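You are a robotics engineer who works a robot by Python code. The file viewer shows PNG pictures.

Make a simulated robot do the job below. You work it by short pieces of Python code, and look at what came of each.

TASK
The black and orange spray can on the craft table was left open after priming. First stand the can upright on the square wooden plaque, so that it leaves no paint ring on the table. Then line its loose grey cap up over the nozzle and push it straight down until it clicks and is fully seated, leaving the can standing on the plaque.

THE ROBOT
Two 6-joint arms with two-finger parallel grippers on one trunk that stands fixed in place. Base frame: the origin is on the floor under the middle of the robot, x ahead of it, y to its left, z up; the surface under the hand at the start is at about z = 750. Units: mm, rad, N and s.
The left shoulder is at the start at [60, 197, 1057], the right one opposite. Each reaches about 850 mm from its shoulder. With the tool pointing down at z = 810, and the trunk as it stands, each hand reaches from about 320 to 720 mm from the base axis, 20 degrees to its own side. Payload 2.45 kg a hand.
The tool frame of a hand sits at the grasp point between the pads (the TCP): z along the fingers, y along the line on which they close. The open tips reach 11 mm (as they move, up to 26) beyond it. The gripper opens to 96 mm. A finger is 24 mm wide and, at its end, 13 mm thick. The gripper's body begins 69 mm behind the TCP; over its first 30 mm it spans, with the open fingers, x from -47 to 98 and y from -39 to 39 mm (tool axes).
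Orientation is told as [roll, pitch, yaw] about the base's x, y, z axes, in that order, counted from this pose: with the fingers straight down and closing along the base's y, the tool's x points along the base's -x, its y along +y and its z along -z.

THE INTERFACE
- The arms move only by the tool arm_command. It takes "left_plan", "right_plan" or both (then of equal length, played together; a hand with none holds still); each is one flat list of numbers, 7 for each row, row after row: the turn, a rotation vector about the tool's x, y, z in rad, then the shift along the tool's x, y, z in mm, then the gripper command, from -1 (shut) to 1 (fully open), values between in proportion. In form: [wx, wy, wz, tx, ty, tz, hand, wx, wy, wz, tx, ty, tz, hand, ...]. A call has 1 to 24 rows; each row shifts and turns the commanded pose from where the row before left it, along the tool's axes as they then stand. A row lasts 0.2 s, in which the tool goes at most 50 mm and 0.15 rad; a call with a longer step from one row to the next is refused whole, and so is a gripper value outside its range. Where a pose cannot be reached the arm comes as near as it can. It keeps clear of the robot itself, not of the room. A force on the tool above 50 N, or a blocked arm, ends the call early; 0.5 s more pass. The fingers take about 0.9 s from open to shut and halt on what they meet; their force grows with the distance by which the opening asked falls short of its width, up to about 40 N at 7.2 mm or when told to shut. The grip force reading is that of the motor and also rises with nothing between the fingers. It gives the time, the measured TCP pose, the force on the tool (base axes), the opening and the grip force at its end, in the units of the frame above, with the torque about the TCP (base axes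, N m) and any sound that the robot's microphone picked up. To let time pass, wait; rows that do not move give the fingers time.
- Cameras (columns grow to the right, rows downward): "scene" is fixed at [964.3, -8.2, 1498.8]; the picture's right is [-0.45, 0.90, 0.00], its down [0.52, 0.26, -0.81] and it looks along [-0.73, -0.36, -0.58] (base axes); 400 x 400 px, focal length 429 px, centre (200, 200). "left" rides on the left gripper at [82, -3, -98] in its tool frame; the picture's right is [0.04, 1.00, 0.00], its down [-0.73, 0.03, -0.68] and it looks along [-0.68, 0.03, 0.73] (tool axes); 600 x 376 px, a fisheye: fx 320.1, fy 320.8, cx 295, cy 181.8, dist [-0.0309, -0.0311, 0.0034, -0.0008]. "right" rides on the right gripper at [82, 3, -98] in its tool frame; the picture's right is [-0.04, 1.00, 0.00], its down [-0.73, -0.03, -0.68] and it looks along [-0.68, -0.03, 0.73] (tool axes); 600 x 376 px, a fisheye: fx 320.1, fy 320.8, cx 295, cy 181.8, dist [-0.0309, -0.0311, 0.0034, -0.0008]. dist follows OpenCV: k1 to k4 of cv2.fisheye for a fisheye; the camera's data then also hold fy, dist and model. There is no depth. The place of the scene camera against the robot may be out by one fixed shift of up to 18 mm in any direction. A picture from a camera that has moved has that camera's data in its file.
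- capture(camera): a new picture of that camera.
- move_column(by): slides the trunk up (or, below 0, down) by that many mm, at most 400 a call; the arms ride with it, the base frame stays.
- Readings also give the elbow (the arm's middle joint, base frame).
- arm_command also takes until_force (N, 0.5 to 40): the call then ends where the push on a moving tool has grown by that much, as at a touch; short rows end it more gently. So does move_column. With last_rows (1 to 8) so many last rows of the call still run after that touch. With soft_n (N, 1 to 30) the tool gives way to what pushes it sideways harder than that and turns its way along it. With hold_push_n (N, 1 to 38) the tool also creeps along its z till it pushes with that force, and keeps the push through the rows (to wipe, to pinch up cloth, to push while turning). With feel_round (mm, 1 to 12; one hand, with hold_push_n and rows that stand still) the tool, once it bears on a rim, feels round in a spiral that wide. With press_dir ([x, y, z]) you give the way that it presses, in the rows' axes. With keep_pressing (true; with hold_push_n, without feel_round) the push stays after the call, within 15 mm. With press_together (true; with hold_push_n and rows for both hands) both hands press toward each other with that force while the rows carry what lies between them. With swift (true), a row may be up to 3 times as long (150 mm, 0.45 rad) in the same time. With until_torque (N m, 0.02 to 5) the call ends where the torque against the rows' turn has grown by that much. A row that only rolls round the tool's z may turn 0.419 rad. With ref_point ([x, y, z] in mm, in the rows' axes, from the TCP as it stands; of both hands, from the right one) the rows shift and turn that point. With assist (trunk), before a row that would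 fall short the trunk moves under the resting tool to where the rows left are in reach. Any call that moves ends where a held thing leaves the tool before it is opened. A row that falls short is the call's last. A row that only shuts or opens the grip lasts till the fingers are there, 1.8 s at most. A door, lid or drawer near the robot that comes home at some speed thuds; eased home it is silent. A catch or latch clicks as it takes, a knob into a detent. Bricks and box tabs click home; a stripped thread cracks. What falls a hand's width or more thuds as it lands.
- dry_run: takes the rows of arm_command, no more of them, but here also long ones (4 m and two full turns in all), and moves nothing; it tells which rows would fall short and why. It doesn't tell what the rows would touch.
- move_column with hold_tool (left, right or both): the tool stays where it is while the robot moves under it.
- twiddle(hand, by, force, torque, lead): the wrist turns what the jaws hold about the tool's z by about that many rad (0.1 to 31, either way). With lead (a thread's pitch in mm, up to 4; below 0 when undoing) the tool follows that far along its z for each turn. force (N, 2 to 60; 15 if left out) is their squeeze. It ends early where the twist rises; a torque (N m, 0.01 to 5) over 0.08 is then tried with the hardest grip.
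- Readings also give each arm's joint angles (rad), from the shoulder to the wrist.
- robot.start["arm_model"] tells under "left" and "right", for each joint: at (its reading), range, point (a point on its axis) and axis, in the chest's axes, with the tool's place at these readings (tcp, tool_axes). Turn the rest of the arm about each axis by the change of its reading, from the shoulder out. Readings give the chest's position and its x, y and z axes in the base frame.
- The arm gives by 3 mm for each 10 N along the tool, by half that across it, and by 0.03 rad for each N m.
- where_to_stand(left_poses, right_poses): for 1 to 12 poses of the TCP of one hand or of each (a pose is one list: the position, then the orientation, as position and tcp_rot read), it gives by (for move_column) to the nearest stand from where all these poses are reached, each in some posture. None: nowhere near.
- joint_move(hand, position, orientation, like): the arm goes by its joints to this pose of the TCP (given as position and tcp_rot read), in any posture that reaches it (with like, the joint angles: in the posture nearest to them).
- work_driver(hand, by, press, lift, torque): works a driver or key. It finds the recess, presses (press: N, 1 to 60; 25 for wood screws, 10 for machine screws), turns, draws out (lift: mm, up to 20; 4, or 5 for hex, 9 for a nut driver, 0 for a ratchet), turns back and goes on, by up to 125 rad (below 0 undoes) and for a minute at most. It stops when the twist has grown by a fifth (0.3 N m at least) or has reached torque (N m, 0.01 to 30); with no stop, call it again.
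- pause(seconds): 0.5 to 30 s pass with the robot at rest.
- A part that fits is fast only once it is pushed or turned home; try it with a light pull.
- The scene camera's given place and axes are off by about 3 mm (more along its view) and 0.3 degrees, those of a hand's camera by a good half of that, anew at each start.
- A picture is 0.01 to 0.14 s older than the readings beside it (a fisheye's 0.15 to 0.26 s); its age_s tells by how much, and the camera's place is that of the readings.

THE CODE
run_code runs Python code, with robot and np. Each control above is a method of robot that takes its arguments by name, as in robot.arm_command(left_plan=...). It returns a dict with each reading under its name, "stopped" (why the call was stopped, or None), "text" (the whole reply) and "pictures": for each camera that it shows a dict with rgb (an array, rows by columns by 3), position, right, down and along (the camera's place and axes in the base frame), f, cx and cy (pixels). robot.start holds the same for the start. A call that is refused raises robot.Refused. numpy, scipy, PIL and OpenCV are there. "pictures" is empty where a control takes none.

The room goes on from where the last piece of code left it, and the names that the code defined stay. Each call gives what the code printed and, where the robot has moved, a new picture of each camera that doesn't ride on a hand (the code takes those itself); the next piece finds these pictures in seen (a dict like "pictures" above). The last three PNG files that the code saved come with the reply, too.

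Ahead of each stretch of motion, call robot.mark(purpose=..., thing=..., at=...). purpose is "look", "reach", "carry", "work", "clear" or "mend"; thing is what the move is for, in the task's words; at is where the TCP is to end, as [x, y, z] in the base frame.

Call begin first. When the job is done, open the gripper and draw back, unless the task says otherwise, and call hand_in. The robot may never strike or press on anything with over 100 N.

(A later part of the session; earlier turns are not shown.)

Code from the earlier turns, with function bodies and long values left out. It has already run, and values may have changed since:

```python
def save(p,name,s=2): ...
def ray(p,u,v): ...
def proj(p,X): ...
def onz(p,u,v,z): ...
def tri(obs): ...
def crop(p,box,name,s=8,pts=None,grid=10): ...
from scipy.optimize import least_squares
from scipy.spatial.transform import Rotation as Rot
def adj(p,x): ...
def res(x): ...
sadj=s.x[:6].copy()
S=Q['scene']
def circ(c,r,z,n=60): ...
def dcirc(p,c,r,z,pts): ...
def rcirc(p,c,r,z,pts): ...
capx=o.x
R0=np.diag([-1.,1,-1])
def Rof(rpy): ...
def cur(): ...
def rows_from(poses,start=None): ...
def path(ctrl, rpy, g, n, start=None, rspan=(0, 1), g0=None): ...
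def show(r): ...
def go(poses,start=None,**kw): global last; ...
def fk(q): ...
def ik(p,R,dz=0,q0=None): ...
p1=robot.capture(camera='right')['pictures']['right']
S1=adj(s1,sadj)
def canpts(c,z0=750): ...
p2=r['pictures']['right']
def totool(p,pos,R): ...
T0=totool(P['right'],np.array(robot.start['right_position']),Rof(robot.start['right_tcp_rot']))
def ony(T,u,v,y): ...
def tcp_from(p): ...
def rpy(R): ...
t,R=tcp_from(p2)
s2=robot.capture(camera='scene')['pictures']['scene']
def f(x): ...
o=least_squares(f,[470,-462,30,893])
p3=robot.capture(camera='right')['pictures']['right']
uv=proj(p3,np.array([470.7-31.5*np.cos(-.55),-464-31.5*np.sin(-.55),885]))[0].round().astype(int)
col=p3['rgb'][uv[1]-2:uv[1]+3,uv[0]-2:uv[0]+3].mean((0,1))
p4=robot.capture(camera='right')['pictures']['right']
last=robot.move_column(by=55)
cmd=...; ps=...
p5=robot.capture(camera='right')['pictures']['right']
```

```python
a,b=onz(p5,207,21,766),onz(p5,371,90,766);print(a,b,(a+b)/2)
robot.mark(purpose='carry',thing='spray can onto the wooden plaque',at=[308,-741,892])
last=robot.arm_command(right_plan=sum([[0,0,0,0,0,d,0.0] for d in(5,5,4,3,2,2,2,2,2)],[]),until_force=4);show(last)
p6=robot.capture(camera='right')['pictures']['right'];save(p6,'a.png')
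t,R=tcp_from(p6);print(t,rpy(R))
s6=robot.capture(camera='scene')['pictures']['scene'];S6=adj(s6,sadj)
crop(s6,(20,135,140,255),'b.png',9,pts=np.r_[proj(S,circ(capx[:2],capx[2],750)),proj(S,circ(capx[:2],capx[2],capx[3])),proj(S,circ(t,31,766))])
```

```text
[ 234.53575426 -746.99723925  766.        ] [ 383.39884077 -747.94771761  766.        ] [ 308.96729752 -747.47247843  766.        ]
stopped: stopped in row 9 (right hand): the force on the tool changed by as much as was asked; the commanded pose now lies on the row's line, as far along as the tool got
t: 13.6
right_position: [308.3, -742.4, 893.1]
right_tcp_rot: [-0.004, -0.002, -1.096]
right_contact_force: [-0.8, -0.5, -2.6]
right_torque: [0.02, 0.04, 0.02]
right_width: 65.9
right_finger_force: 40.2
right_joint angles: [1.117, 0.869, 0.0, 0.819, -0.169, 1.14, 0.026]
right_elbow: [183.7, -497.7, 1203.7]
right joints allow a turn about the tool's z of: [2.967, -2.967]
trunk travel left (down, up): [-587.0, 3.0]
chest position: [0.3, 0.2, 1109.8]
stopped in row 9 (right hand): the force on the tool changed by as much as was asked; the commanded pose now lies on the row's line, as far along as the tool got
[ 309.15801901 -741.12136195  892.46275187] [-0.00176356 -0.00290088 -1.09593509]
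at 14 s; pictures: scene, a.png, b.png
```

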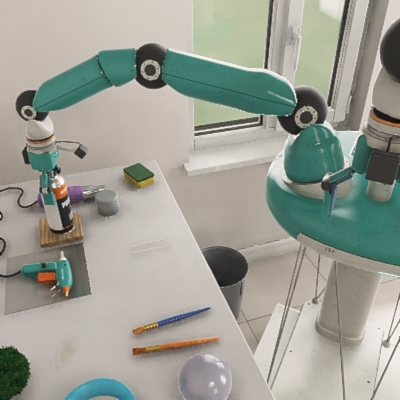

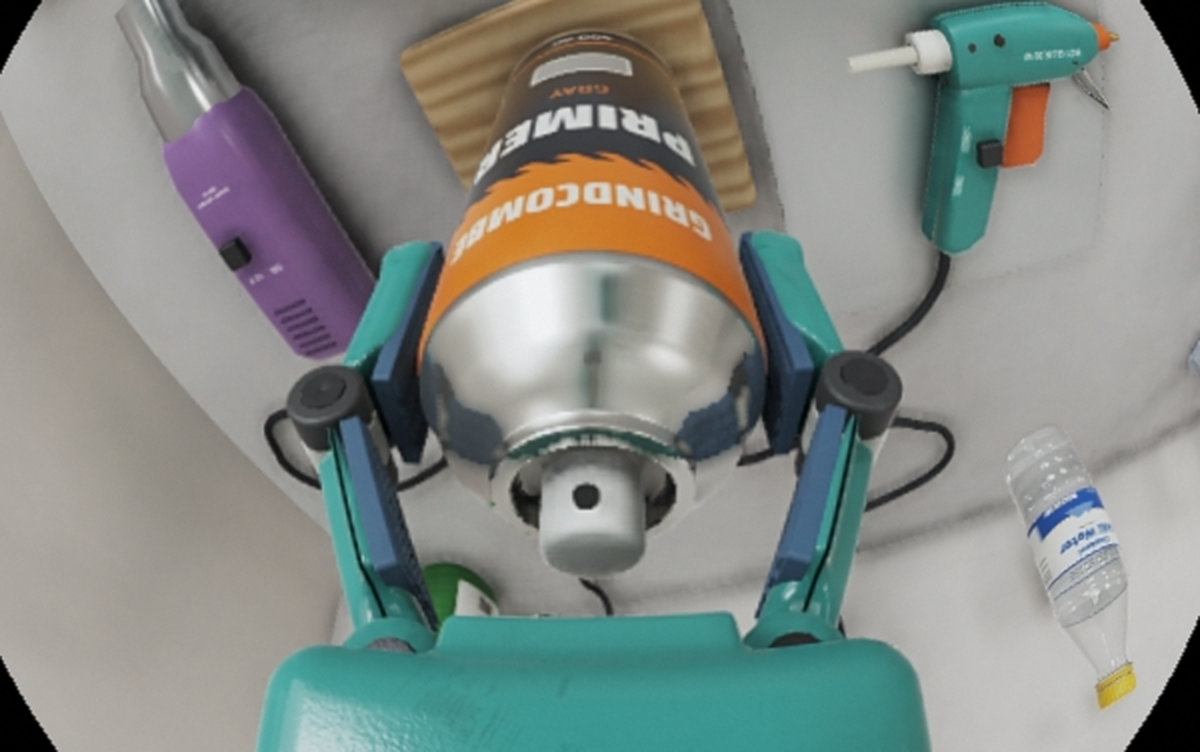

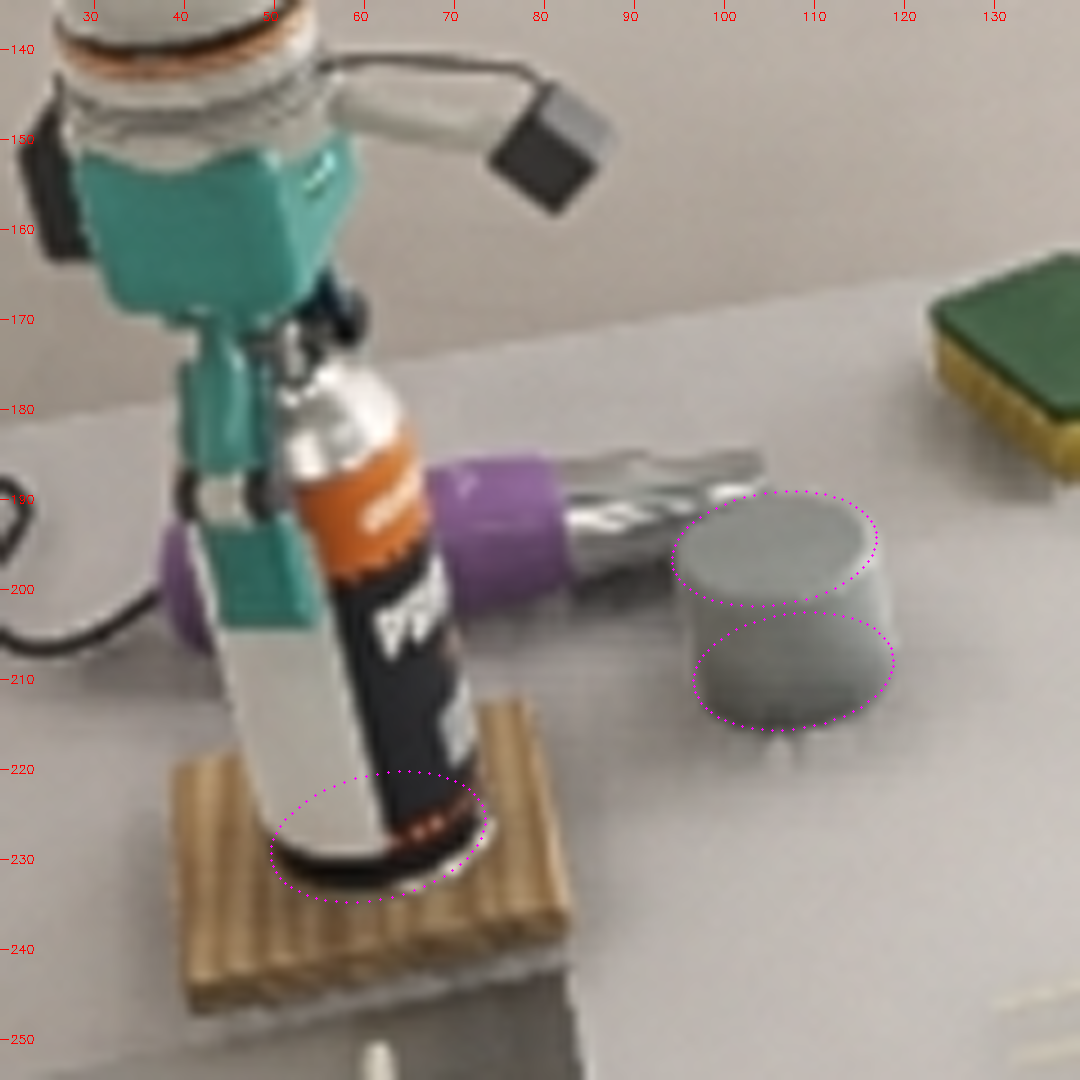

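```python
print('heat gun tip',onz(S6,103,187,772).round(),onz(S6,82,192,772).round(),onz(p6,102,57,785).round(),onz(p6,70,0,775).round())
can_t,can_R=t,R
robot.mark(purpose='clear',thing='spray can',at=[308,-741,975])
last=robot.arm_command(right_plan=[0,0,0,0,0,0,1]+sum([[0,0,0,0,0,-d,1] for d in(10,22,28,22)],[]));show(last)
p7=robot.capture(camera='right')['pictures']['right']
t,R=tcp_from(p7);print(t,rpy(R))
crop(p7,(210,0,380,200),'a.png',6,pts=proj(p7,canpts(can_t[:2],766)),grid=10)
```

```text
heat gun tip [ 107. -754.  772.] [ 157. -794.  772.] [ 166. -786.  785.] [ 115. -748.  775.]
stopped: None
t: 15.5
right_position: [308.9, -741.7, 974.0]
right_tcp_rot: [-0.004, -0.004, -1.096]
right_contact_force: [-0.7, -0.4, 0.7]
right_torque: [-0.04, -0.02, 0.06]
right_width: 95.6
right_finger_force: 0.0
right_joint angles: [1.093, 0.773, 0.0, 0.737, -0.168, 1.318, 0.019]
right_elbow: [181.7, -487.9, 1233.1]
right joints allow a turn about the tool's z of: [2.967, -2.967]
trunk travel left (down, up): [-587.0, 3.0]
chest position: [0.3, 0.2, 1109.8]
[ 309.23946238 -741.77366127  973.92071881] [-0.00217634 -0.00237037 -1.09536694]
at 16 s; pictures: scene, a.png
```

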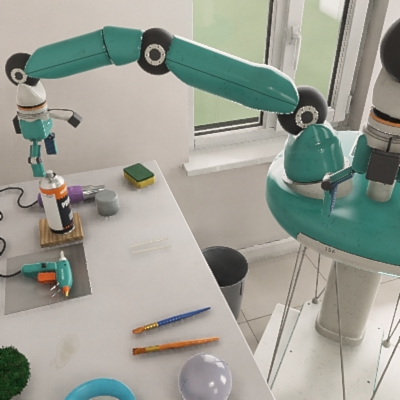

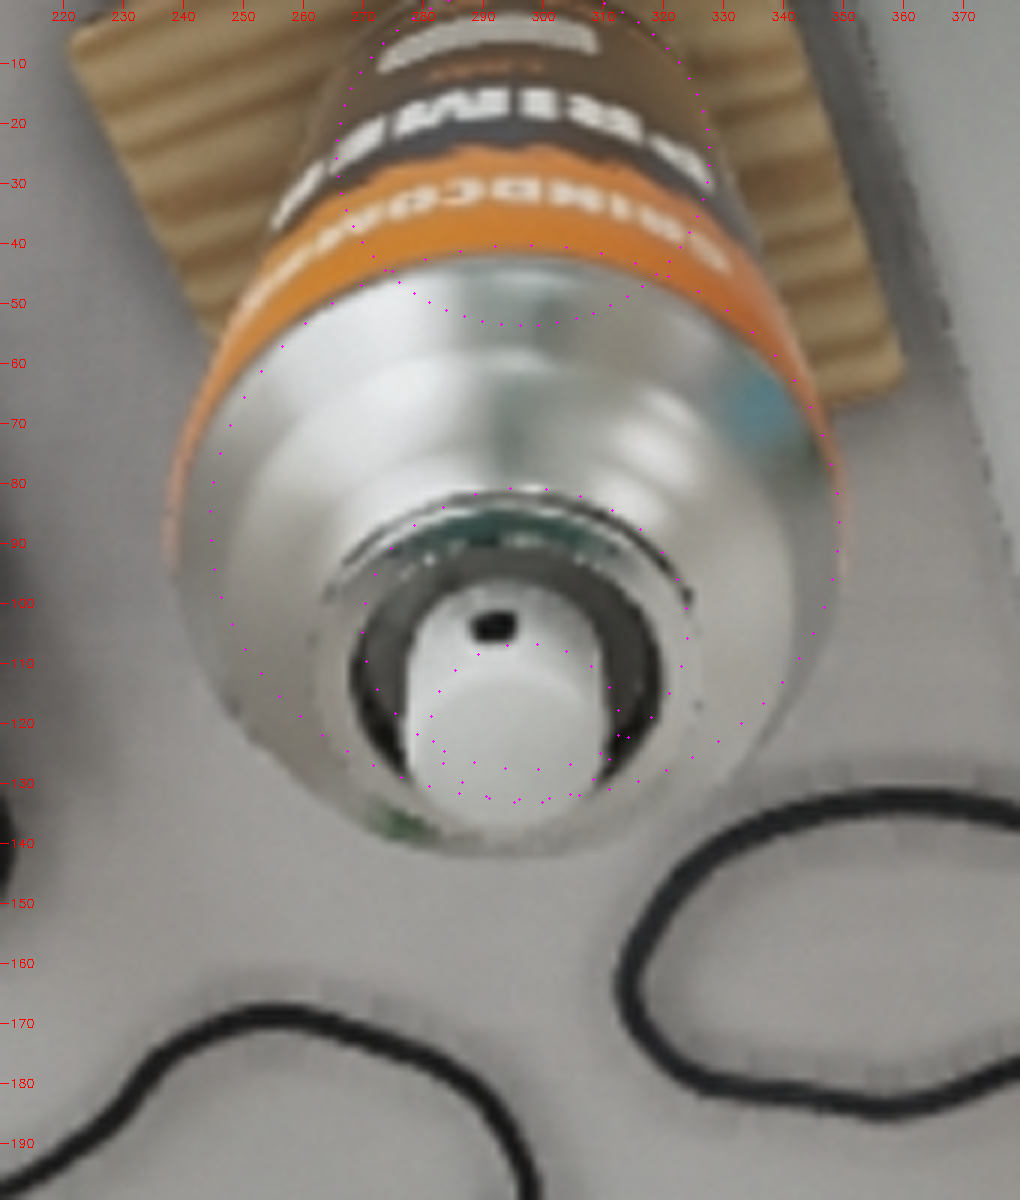

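```python
def f(x):
    c=x[:2];r=x[2];h=x[3]
    return rcirc(p7,c,r,h,[(239.5,85),(245,67),(256,55),(272,45.7),(295,41.7),(312,44),(330,53),(343,66),(349,84)])+rcirc(p6,c,r,h,[(211,175),(222,155),(245,138),(270,128.5),(295,125.5),(325,128.5),(350,138.5),(372,156),(381,174)])
o=least_squares(f,[309,-742,31,910]);print(o.x,o.fun.round(1))
cmd=(np.array([308.5,-741.3,974]),Rof([0,0,-1.1]))
robot.mark(purpose='reach',thing='grey cap',at=[169,-694,788])
ps=path([(185,-700,995),(169,-694,995),(169,-694,950),(169,-694,840)],[0,0,-1.55],1,9,start=cmd,rspan=(0,.6))
print(np.array([p[0] for p in ps]).round())
go(ps,start=cmd); cmd=ps[-1][:2]
import time
p8=robot.capture(camera='right')['pictures']['right'];save(p8,'a.png')
```

```text
[ 309.51144073 -743.83189662   31.85008108  910.33482096] [ 0.3  0.7  0.3  0.1 -0.2 -0.2 -0.5 -0.4 -1.  -0.4 -0.4 -0.5 -0.3 -0.1
  0.3  0.5  0.9  0.8]
[[ 296. -737.  976.]
 [ 272. -729.  980.]
 [ 235. -717.  985.]
 [ 198. -704.  984.]
 [ 174. -696.  957.]
 [ 170. -694.  918.]
 [ 169. -694.  879.]
 [ 169. -694.  853.]
 [ 169. -694.  840.]]
stopped: None
t: 17.7
right_position: [167.5, -693.7, 840.5]
right_tcp_rot: [-0.004, -0.001, -1.553]
right_contact_force: [-0.2, 0.0, -0.3]
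right_torque: [0.01, -0.03, -0.02]
right_width: 95.6
right_finger_force: 0.1
right_joint angles: [1.351, 0.654, 0.0, 1.464, -0.124, 0.682, 0.284]
right_elbow: [107.6, -495.9, 1264.4]
right joints allow a turn about the tool's z of: [2.618, -3.316]
trunk travel left (down, up): [-587.0, 3.0]
chest position: [0.3, 0.1, 1109.8]
at 18 s; pictures: scene, a.png
```

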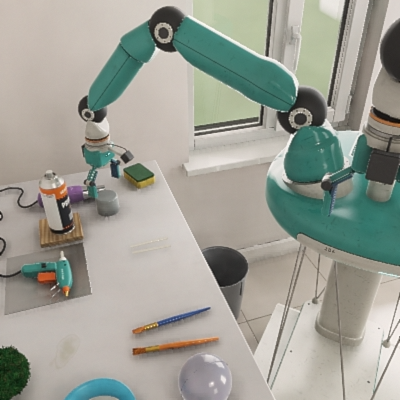

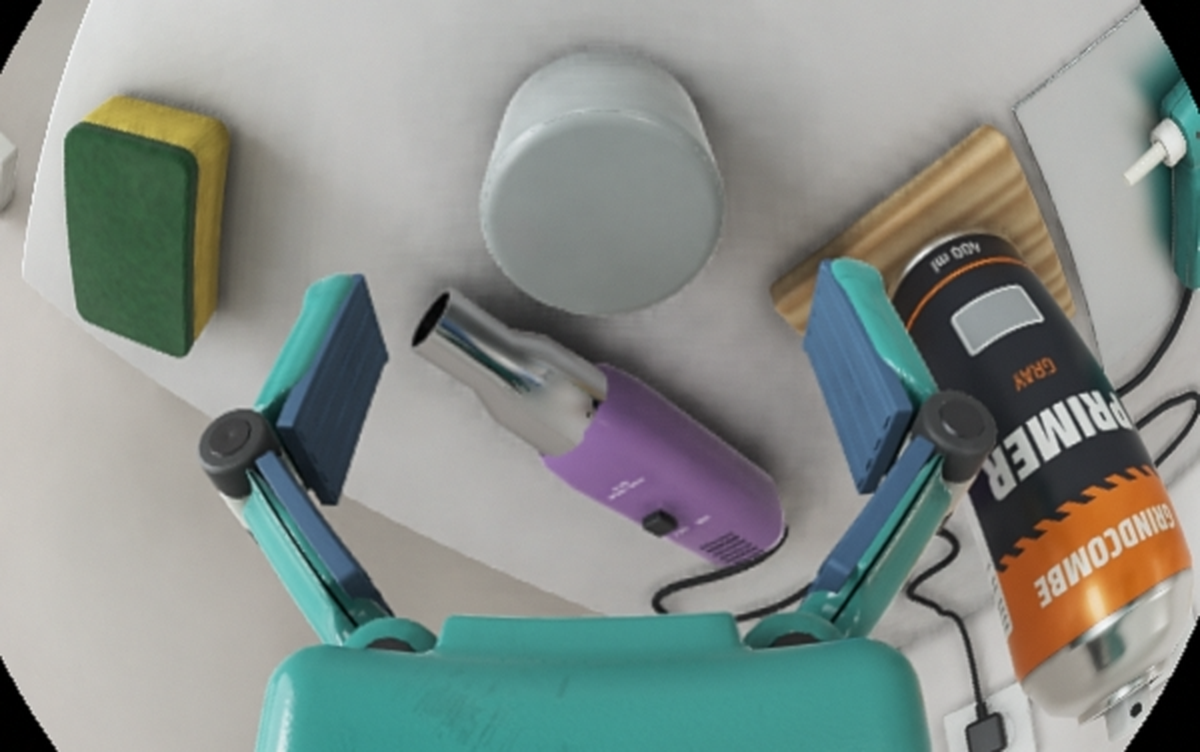

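```python
p8=robot.capture(camera='right')['pictures']['right']
t,R=tcp_from(p8);print(t,rpy(R))
crop(p8,(225,10,375,170),'a.png',7,pts=np.r_[proj(p8,circ(capx[:2],33,750)),proj(p8,circ(capx[:2],33,capx[3]))])
crop(p8,(430,100,600,376),'b.png',4,pts=proj(p8,np.r_[circ([309.5,-743.8],31.8,910.3),circ([309.5,-743.8],32,766)]))
```

```text
[ 168.18295283 -693.16067753  840.03736942] [ 3.90477097e-04 -2.09757130e-04 -1.55059164e+00]
at 18 s; pictures: a.png, b.png
```

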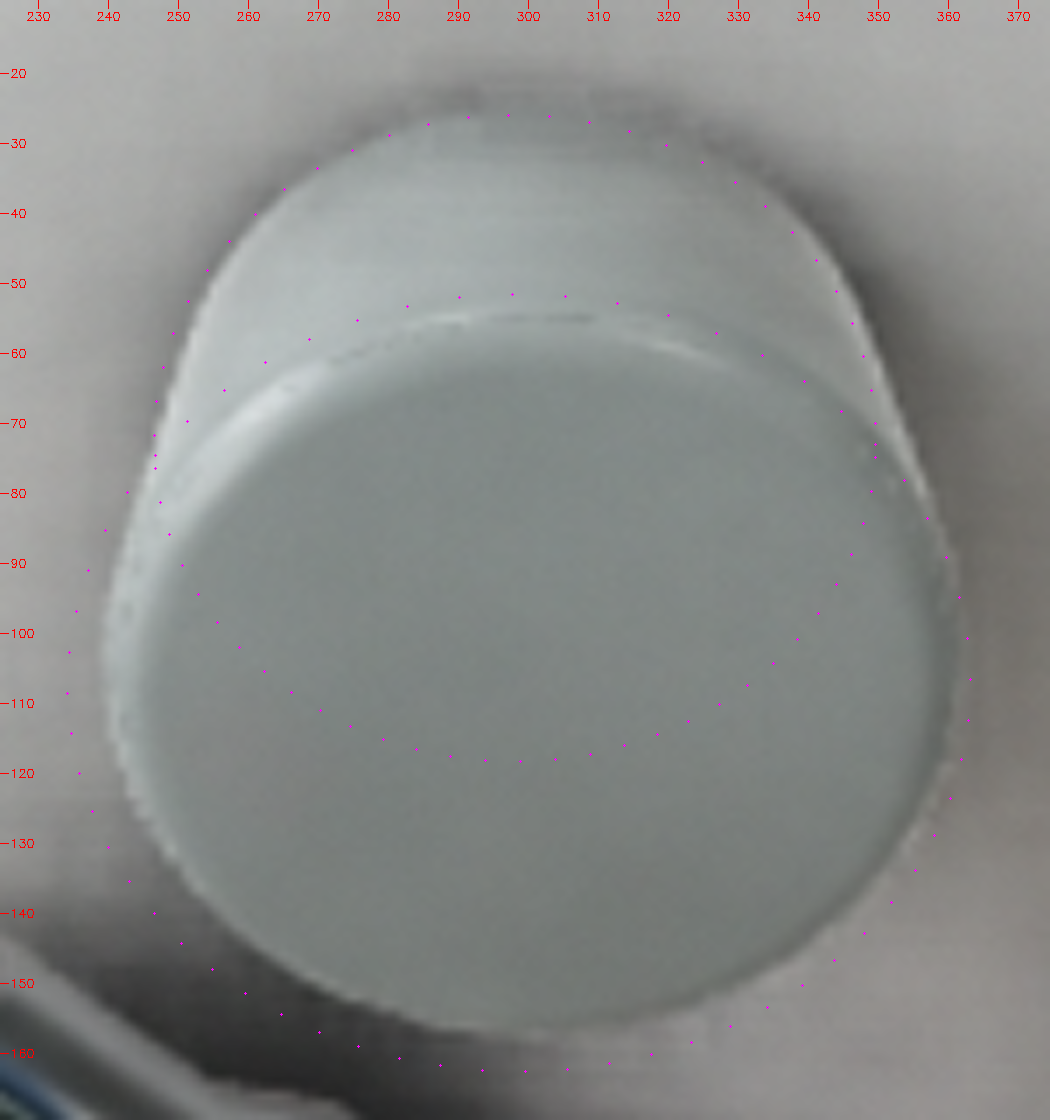

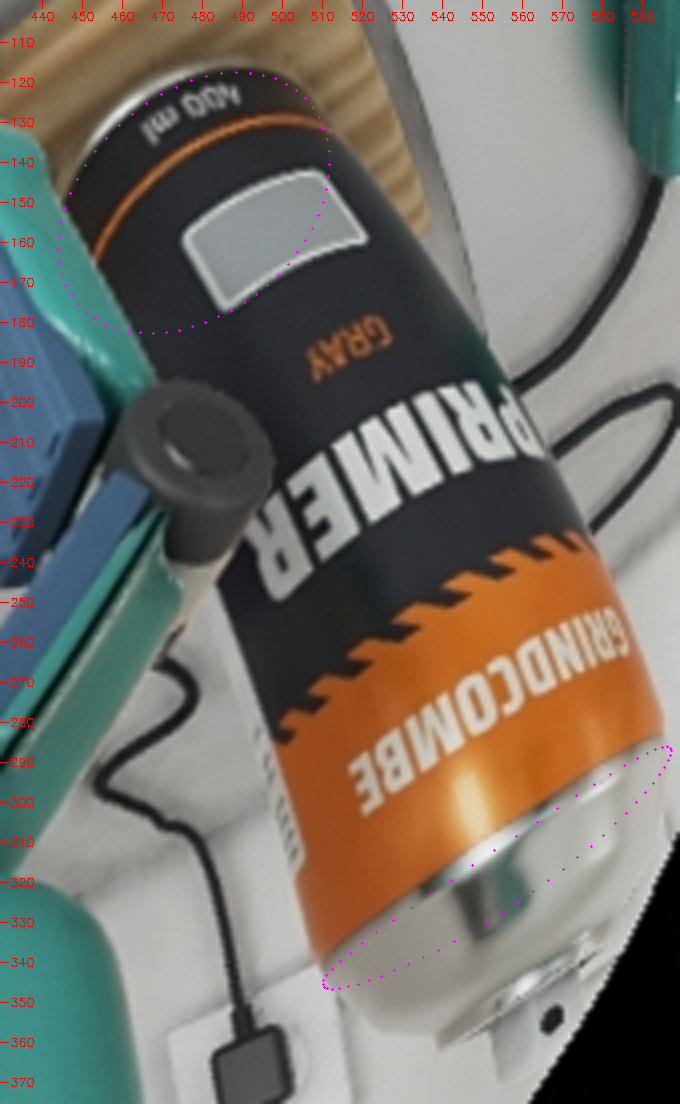

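```python
def f(x):
    c=x[:2]
    return rcirc(p8,c,x[2],750,[(253,51),(261,40),(272,32),(285,27),(300,25.5),(318,28),(334,36.5),(345,49)])+rcirc(p8,c,x[3],x[4],[(240.3,111),(245,127),(256,141),(273,151.5),(298,157),(320,154.3),(340,144),(354,129),(360.5,112)])
o=least_squares(f,[170,-694,33,31,797]);print(o.x,o.fun.round(1))
robot.mark(purpose='reach',thing='grey cap',at=[170,-694,780])
ps=path([(170.2,-693.8,825),(170.2,-693.8,779)],[0,0,-1.55],1,5,start=cmd)
go(ps,start=cmd); cmd=ps[-1][:2]
p9=robot.capture(camera='right')['pictures']['right'];save(p9,'a.png')
if last['stopped'] is None:
    last=robot.arm_command(right_plan=[0,0,0,0,0,0,0.0]);show(last)
```

```text
[ 170.30279571 -694.35154883   33.5230801    31.52937649  795.17734193] [-0.2  0.1  0.1 -0.  -0.3  0.1  0.1 -0.  -0.1  0.1  0.1 -0.1 -0.   0.1
 -0.1 -0.   0. ]
stopped: None
t: 19.2
right_position: [170.0, -694.4, 780.5]
right_tcp_rot: [-0.004, -0.003, -1.553]
right_contact_force: [-0.1, 0.1, -0.7]
right_torque: [0.04, -0.01, 0.01]
right_width: 95.6
right_finger_force: 0.1
right_joint angles: [1.356, 0.798, 0.0, 1.405, -0.134, 0.599, 0.295]
right_elbow: [118.0, -510.0, 1218.9]
right joints allow a turn about the tool's z of: [2.618, -3.316]
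trunk travel left (down, up): [-587.0, 3.0]
chest position: [0.2, 0.2, 1109.8]
stopped: None
t: 20.1
right_position: [170.3, -694.2, 780.2]
right_tcp_rot: [-0.004, -0.003, -1.553]
right_contact_force: [-0.1, -0.1, 0.3]
right_mean force: [-0.14, 0.05, 0.09]
right_torque: [0.02, 0.0, -0.02]
right_width: 66.1
right_finger_force: 39.6
right_joint angles: [1.354, 0.798, 0.0, 1.407, -0.138, 0.597, 0.297]
right_elbow: [117.8, -512.8, 1219.4]
right joints allow a turn about the tool's z of: [2.618, -3.316]
trunk travel left (down, up): [-587.0, 3.0]
chest position: [0.3, 0.2, 1109.8]
at 20 s; pictures: scene, a.png
```

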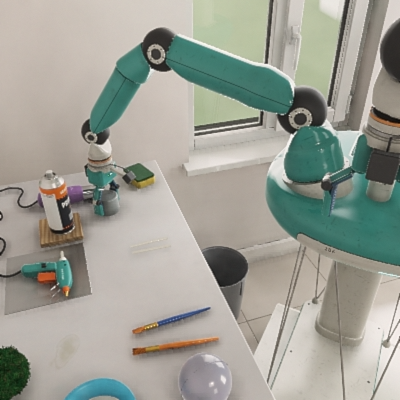

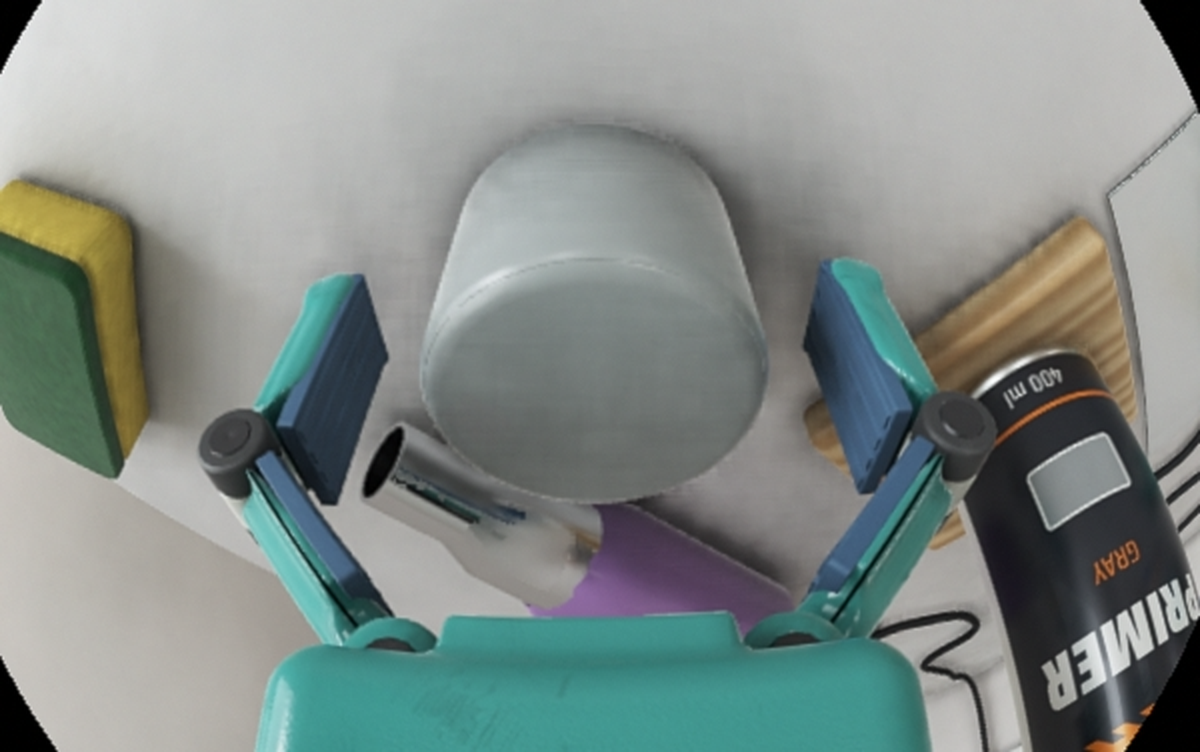

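```python
p10=robot.capture(camera='right')['pictures']['right']
t,R=tcp_from(p10);print(t,rpy(R))
crop(p10,(180,60,420,290),'a.png',5,pts=np.r_[proj(p10,circ(t,33,750)),proj(p10,circ(t,31.3,797))])
```

```text
[ 170.6743666  -694.77590916  778.88139883] [-1.34500593e-03 -4.36893295e-03 -1.55113566e+00]
at 20 s; pictures: a.png
```

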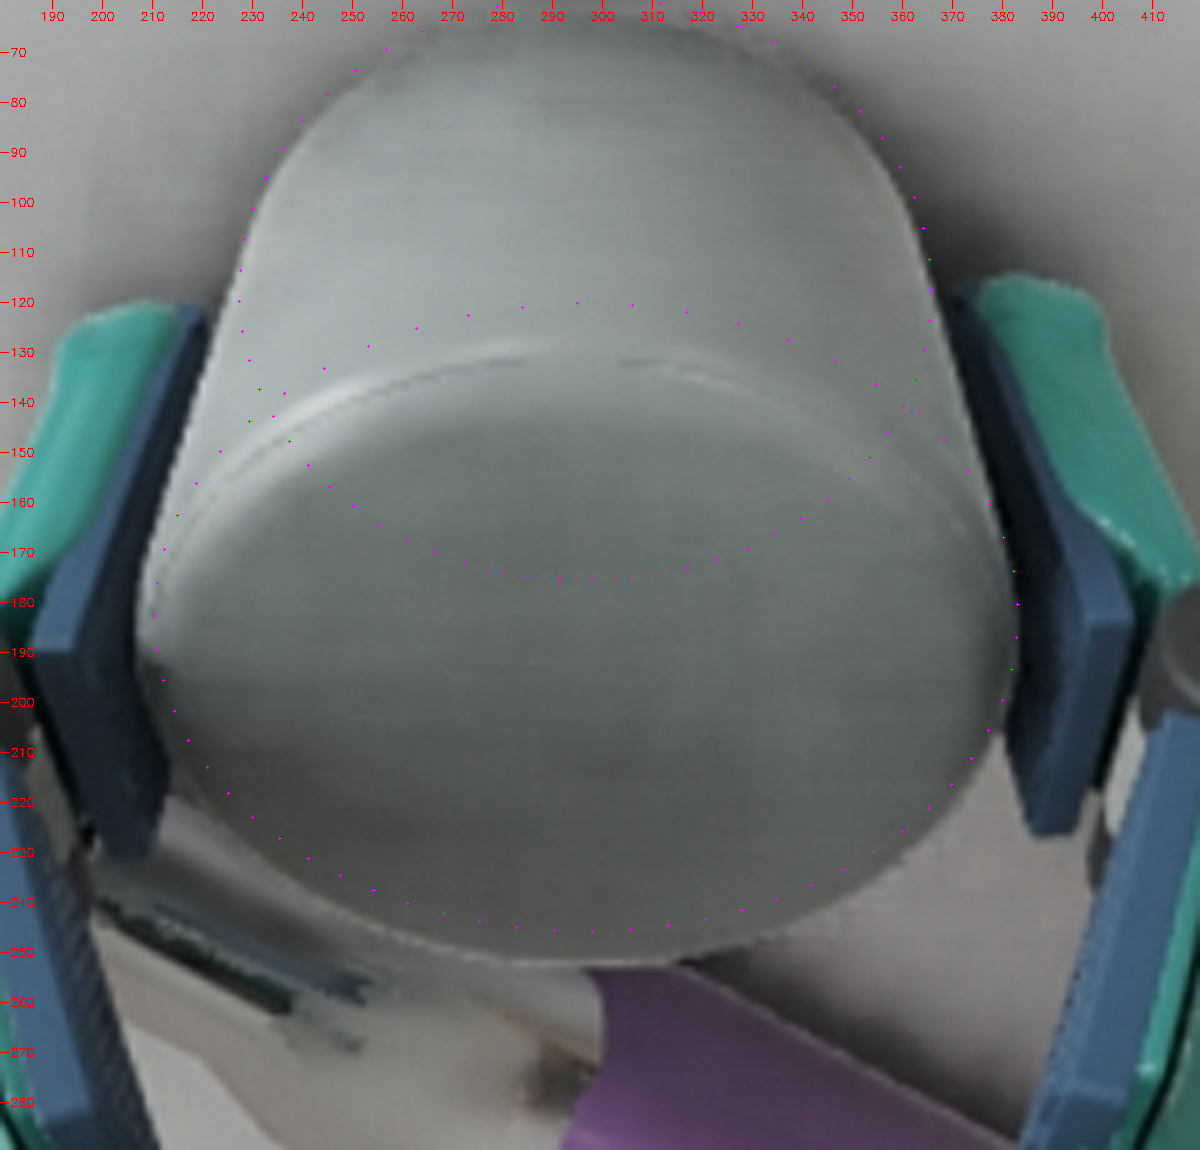

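```python
def f(x):
    c=x[:2]
    return rcirc(p10,c,33.4,750,[(233,95),(241,84),(254,74),(270,67),(295,63.5),(320,66),(338,73),(352,85),(360,98)])+rcirc(p10,c,31.5,x[2],[(218,217),(235,233.5),(260,246.5),(296,252.6),(330,248),(360,231.5),(377,210)])
o=least_squares(f,[170,-694,797]);print(o.x,o.fun.round(1))
capoff=R.T@(np.array([*o.x[:2],750])-t);print('cap rim centre in tool',capoff)
def sil(T,pts,r):
    def f(c):
        out=[]
        for q in pts:
            o,d=ray(T,*q); n=np.array([-d[1],d[0]])/np.hypot(*d[:2]); out.append(abs(n@(c-o[:2]))-r)
        return out
    o=least_squares(f,[0.,0]);return o.x.round(2),o.fun.round(1)
print('cap',sil(T0,[(227,110),(221,128),(214,152),(209,172),(364.5,110),(370,130),(376,152),(381,172)],33.2))
crop(p6,(190,5,400,210),'a.png',6,pts=np.r_[proj(p6,circ([309.5,-743.8],33,766)),proj(p6,circ([309.5,-743.8],33,909)),proj(p6,circ([309.5,-743.8],33,850))])
print('can in tool',can_R.T@(np.array([309.5,-743.8,910])-can_t))
```

```text
[ 170.39871263 -696.83444014  798.87527492] [ 0.3  0.3  0.1 -0.2 -0.6 -0.1  0.5  0.4  0.  -0.1 -0.4 -0.1  0.3  0.5
 -0.3 -0.5]
cap rim centre in tool [-1.92651386 -0.27721256 28.89049032]
cap (array([-2.67, -0.66]), array([ 0.3,  0.2, -0.1, -0.5,  0.7,  0.2, -0.3, -0.6]))
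can in tool [ -2.58948481  -0.95148412 -17.52815937]
at 20 s; pictures: a.png
```

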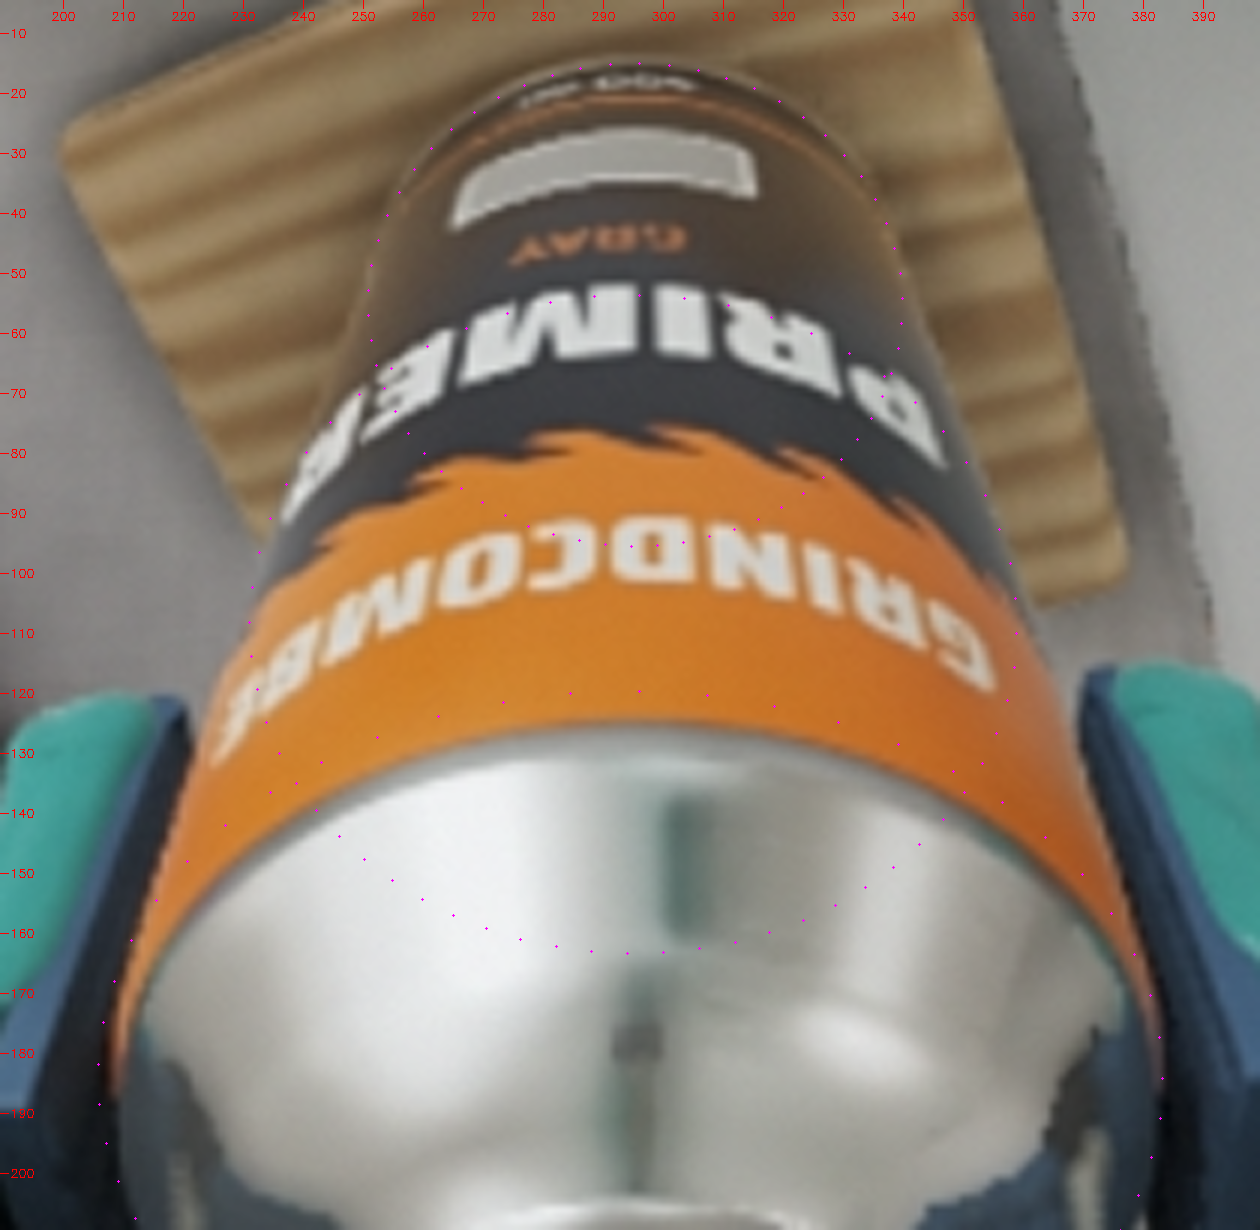

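```python
ps=path([(166,-692,960),(160,-690,1050),(260,-725,1010),(308.6,-741.6,1012),(308.6,-741.6,984)],[0,0,-1.1],0.0,12,start=cmd,rspan=(.25,.92))
for p in ps: print(p[0].round(),round(np.linalg.norm(p[0][:2]-[309,-743])))
ok=all(p[0][2]>983 or np.linalg.norm(p[0][:2]-[309,-743])>115 for p in ps);print(ok)
if ok:
    robot.mark(purpose='carry',thing='grey cap over the nozzle',at=[308.6,-741.6,984])
    go(ps,start=cmd); cmd=ps[-1][:2]
```

```text
[ 170. -694.  791.] 148
[ 169. -693.  814.] 148
[ 169. -693.  850.] 149
[ 169. -693.  885.] 148
[ 172. -694.  920.] 146
[ 178. -696.  955.] 139
[ 193. -701.  986.] 123
[ 220. -711. 1007.] 95
[ 252. -722. 1012.] 60
[ 285. -734. 1006.] 26
[ 305. -740.  995.] 5
[ 309. -742.  984.] 1
True
stopped: None
t: 23.1
right_position: [308.0, -742.1, 984.7]
right_tcp_rot: [0.002, 0.0, -1.104]
right_contact_force: [0.3, 0.0, 0.4]
right_torque: [0.0, 0.01, 0.02]
right_width: 66.1
right_finger_force: 39.5
right_joint angles: [1.094, 0.768, 0.0, 0.712, -0.159, 1.351, 0.019]
right_elbow: [175.0, -490.0, 1237.6]
right joints allow a turn about the tool's z of: [2.967, -2.967]
trunk travel left (down, up): [-587.0, 3.0]
chest position: [0.6, 0.4, 1110.4]
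at 23 s; pictures: scene
```

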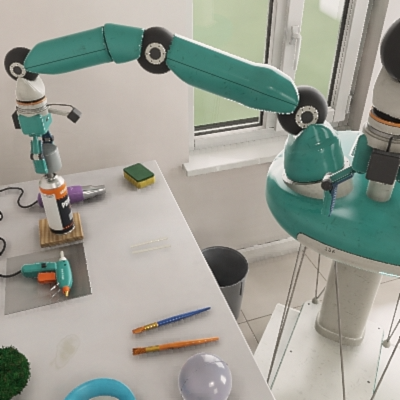

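```python
p11=robot.capture(camera='right')['pictures']['right']
t,R=tcp_from(p11);print(t,rpy(R),'cap rim',t+R@capoff)
crop(p11,(190,0,400,210),'a.png',5,pts=np.r_[proj(p11,circ([309.5,-743.8],33,766)),proj(p11,circ([309.5,-743.8],31.85,910.3))])
s11=robot.capture(camera='scene')['pictures']['scene']
crop(s11,(10,120,110,250),'b.png',8)
```

```text
[ 309.58881448 -740.80846605  984.74546458] [ 3.78410895e-03 -4.17440367e-04 -1.10336728e+00] cap rim [ 310.31244476 -742.61473693  955.85493883]
at 23 s; pictures: a.png, b.png
```

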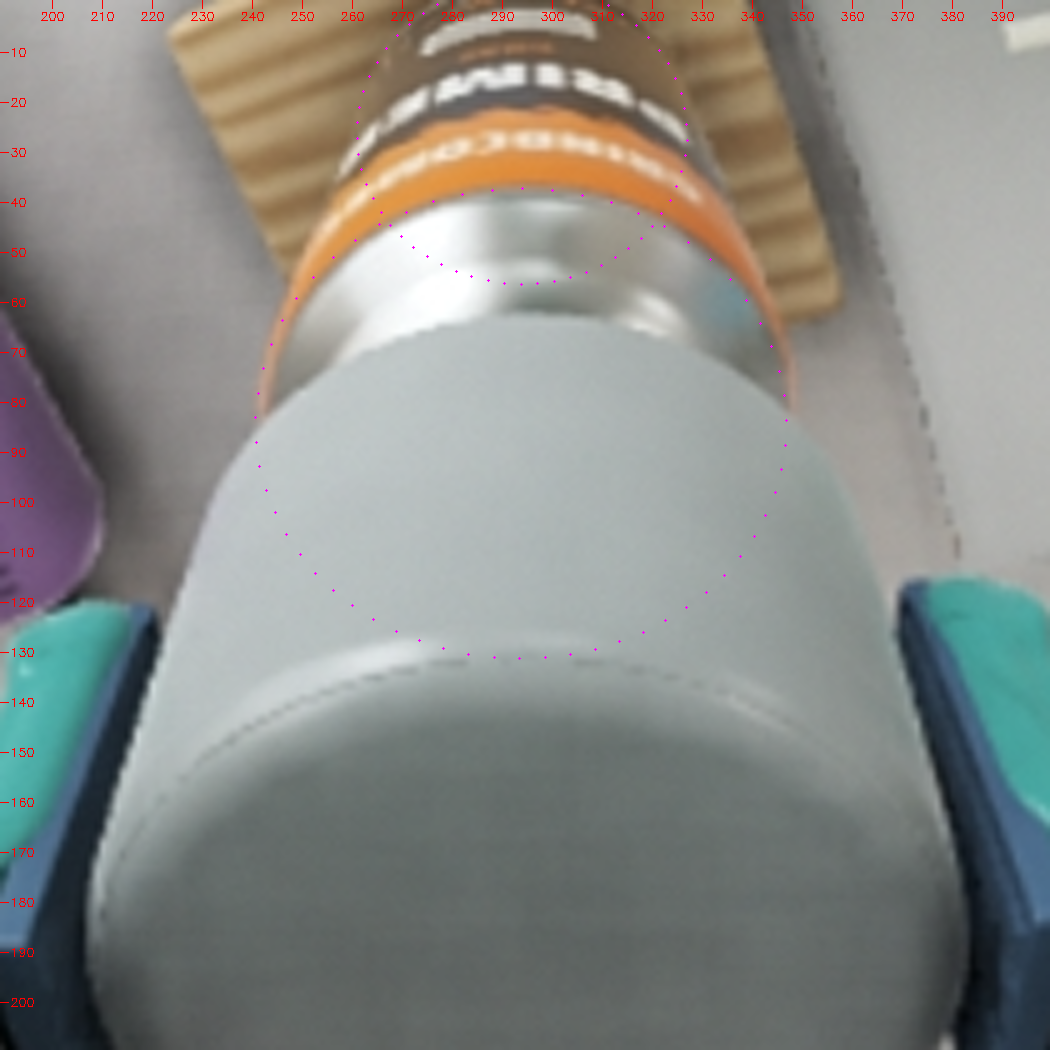

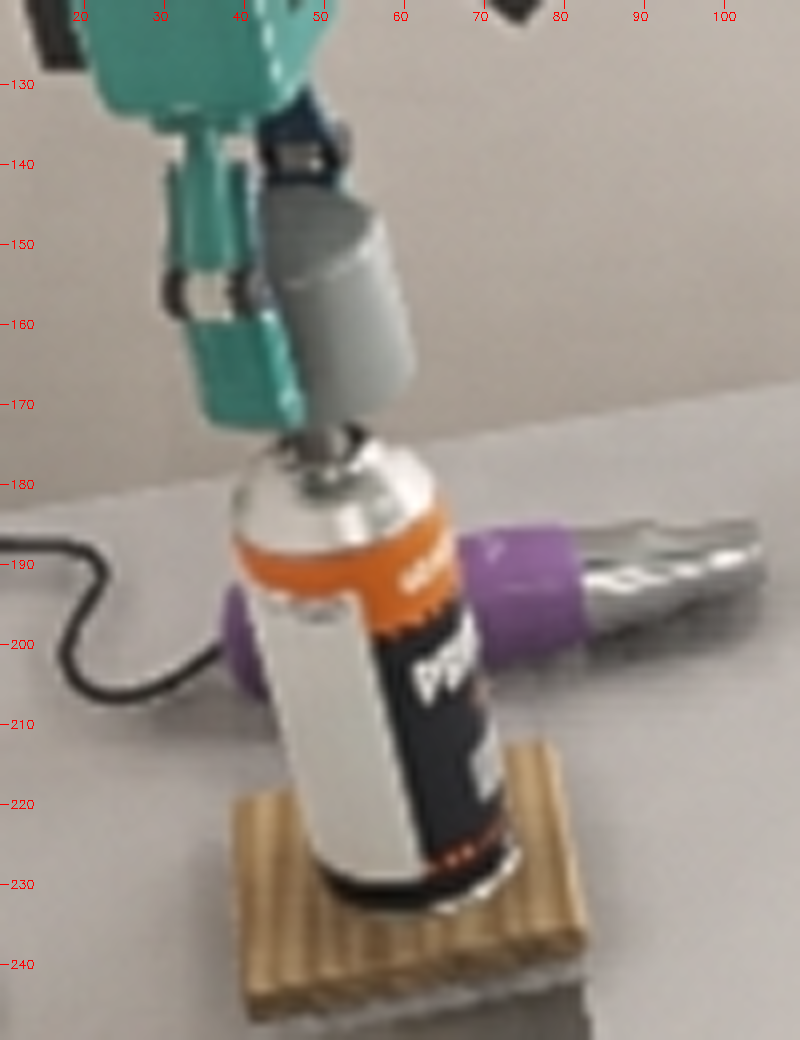

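```python
robot.mark(purpose='work',thing='grey cap onto the spray can',at=[308.7,-741.9,939])
rows=[0,0,0,-0.4,0,8,0.0]+sum([[0,0,0,0,0,d,0.0] for d in(10,10,5,3,2,2,2,2,2,2,2)],[])
last=robot.arm_command(right_plan=rows,until_force=4);show(last)
p12=robot.capture(camera='right')['pictures']['right']
t,R=tcp_from(p12);print(t,rpy(R),'cap rim',t+R@capoff)
crop(p12,(190,0,400,260),'a.png',4,pts=np.r_[proj(p12,circ([309.5,-743.8],33,766)),proj(p12,circ([309.5,-743.8],33,909))])
s12=robot.capture(camera='scene')['pictures']['scene']
crop(s12,(10,120,110,250),'b.png',8)
```

```text
stopped: stopped in row 10 (right hand): the force on the tool changed by as much as was asked; the commanded pose now lies on the row's line, as far along as the tool got
t: 26.1
right_position: [308.7, -743.6, 944.4]
right_tcp_rot: [0.0, 0.0, -1.104]
right_contact_force: [-0.9, 0.2, 1.9]
right_torque: [-0.01, 0.07, 0.01]
right_width: 66.1
right_finger_force: 40.1
right_joint angles: [1.105, 0.808, 0.0, 0.77, -0.162, 1.253, 0.024]
right_elbow: [177.0, -489.5, 1224.2]
right joints allow a turn about the tool's z of: [2.967, -2.967]
trunk travel left (down, up): [-587.0, 3.0]
chest position: [0.6, 0.4, 1110.4]
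stopped in row 10 (right hand): the force on the tool changed by as much as was asked; the commanded pose now lies on the row's line, as far along as the tool got
[ 309.02920289 -741.5282168   943.26531954] [ 2.31369561e-03  6.13618883e-04 -1.10177842e+00] cap rim [ 309.70434289 -743.32596607  914.37308845]
at 26 s; pictures: scene, a.png, b.png
```

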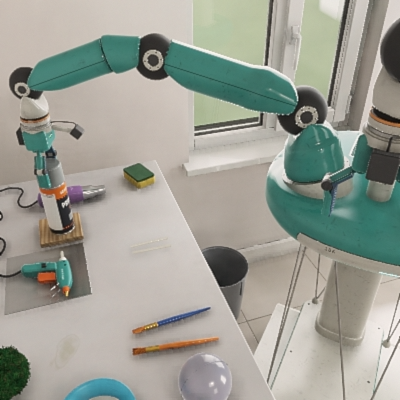

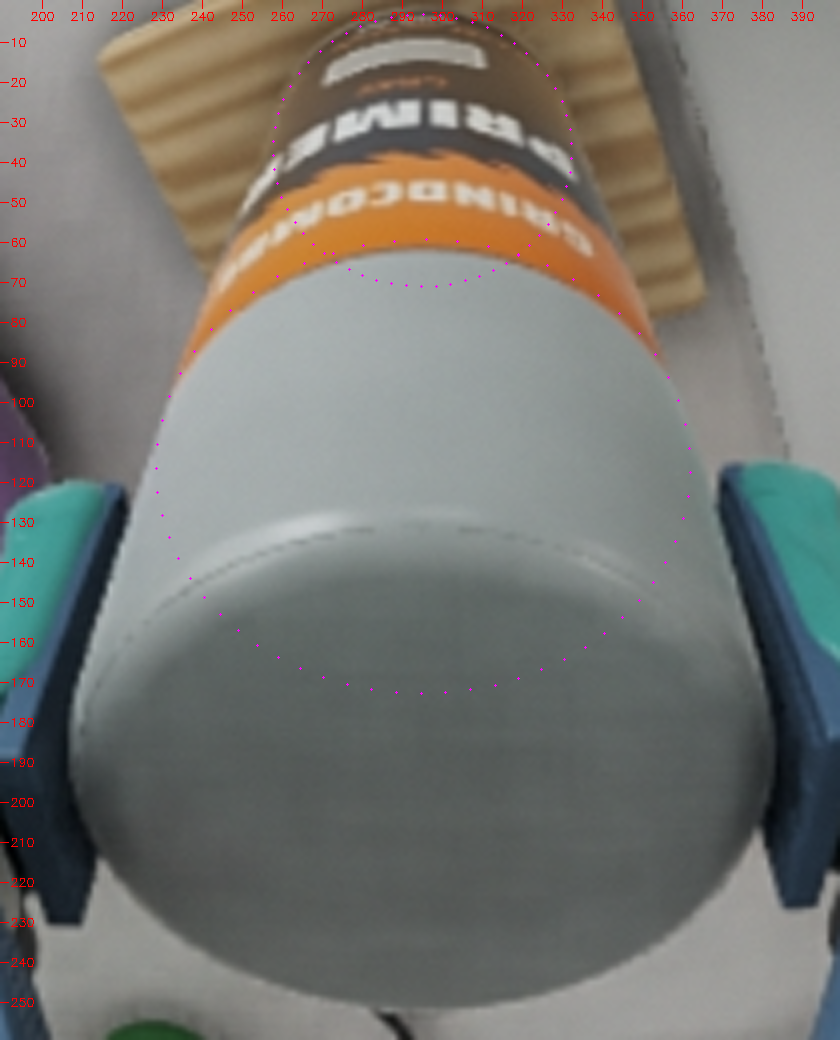

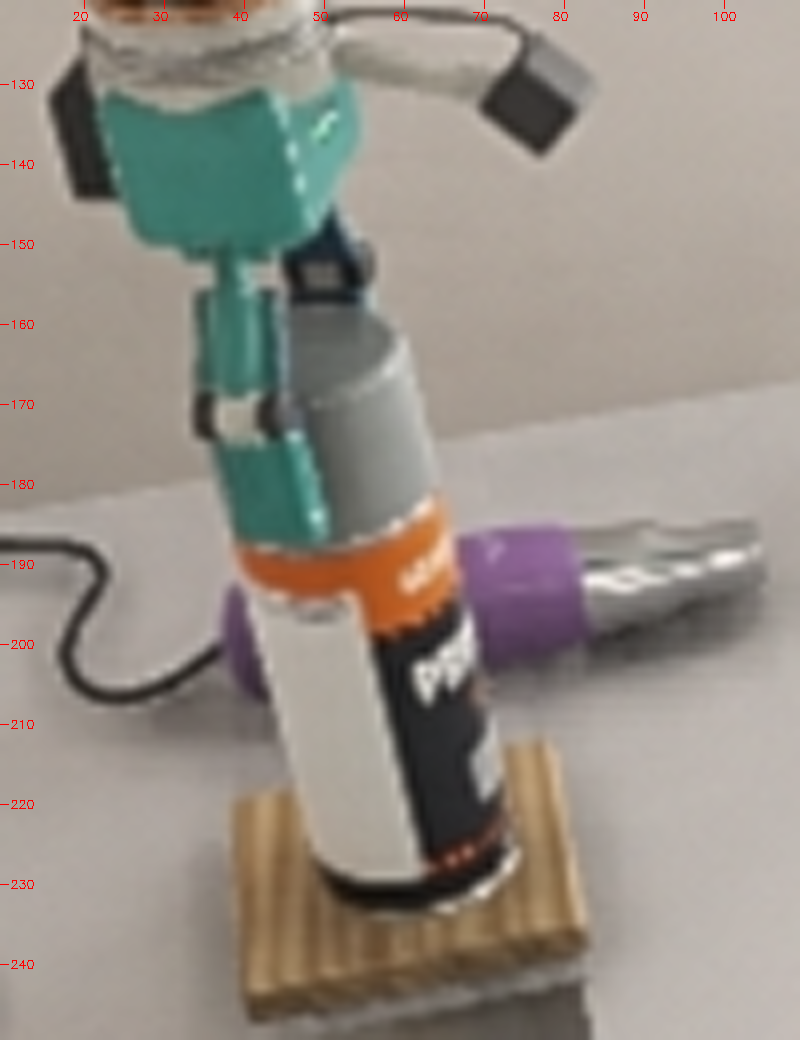

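```python
robot.mark(purpose='work',thing='grey cap, push until it clicks',at=[308.8,-742.5,939])
last=robot.arm_command(right_plan=[0,0,0,0,0,1.5,0.0]*12,until_force=30);show(last)
p13=robot.capture(camera='right')['pictures']['right']
t,R=tcp_from(p13);print(t,rpy(R),'cap rim',t+R@capoff)
crop(p13,(190,0,400,260),'a.png',4,pts=np.r_[proj(p13,circ([309.5,-743.8],33,766)),proj(p13,circ([309.5,-743.8],33,909))])
s13=robot.capture(camera='scene')['pictures']['scene']
crop(s13,(10,120,110,250),'b.png',8)
```

```text
stopped: None
t: 28.8
right_position: [307.8, -741.4, 942.1]
right_tcp_rot: [0.004, -0.012, -1.103]
right_contact_force: [0.5, 1.8, 25.3]
right_torque: [0.08, 0.0, 0.0]
right_width: 66.1
right_finger_force: 39.3
right_joint angles: [1.108, 0.813, 0.0, 0.777, -0.159, 1.232, 0.023]
right_elbow: [181.4, -493.4, 1220.5]
right joints allow a turn about the tool's z of: [2.967, -2.967]
trunk travel left (down, up): [-587.0, 3.0]
chest position: [-1.6, 1.5, 1110.5]
heard: snap
[ 308.43037538 -741.20877553  939.95098916] [ 0.00248728 -0.01143615 -1.10248959] cap rim [ 309.26578965 -743.31527137  911.08381937]
at 29 s; pictures: scene, a.png, b.png
```

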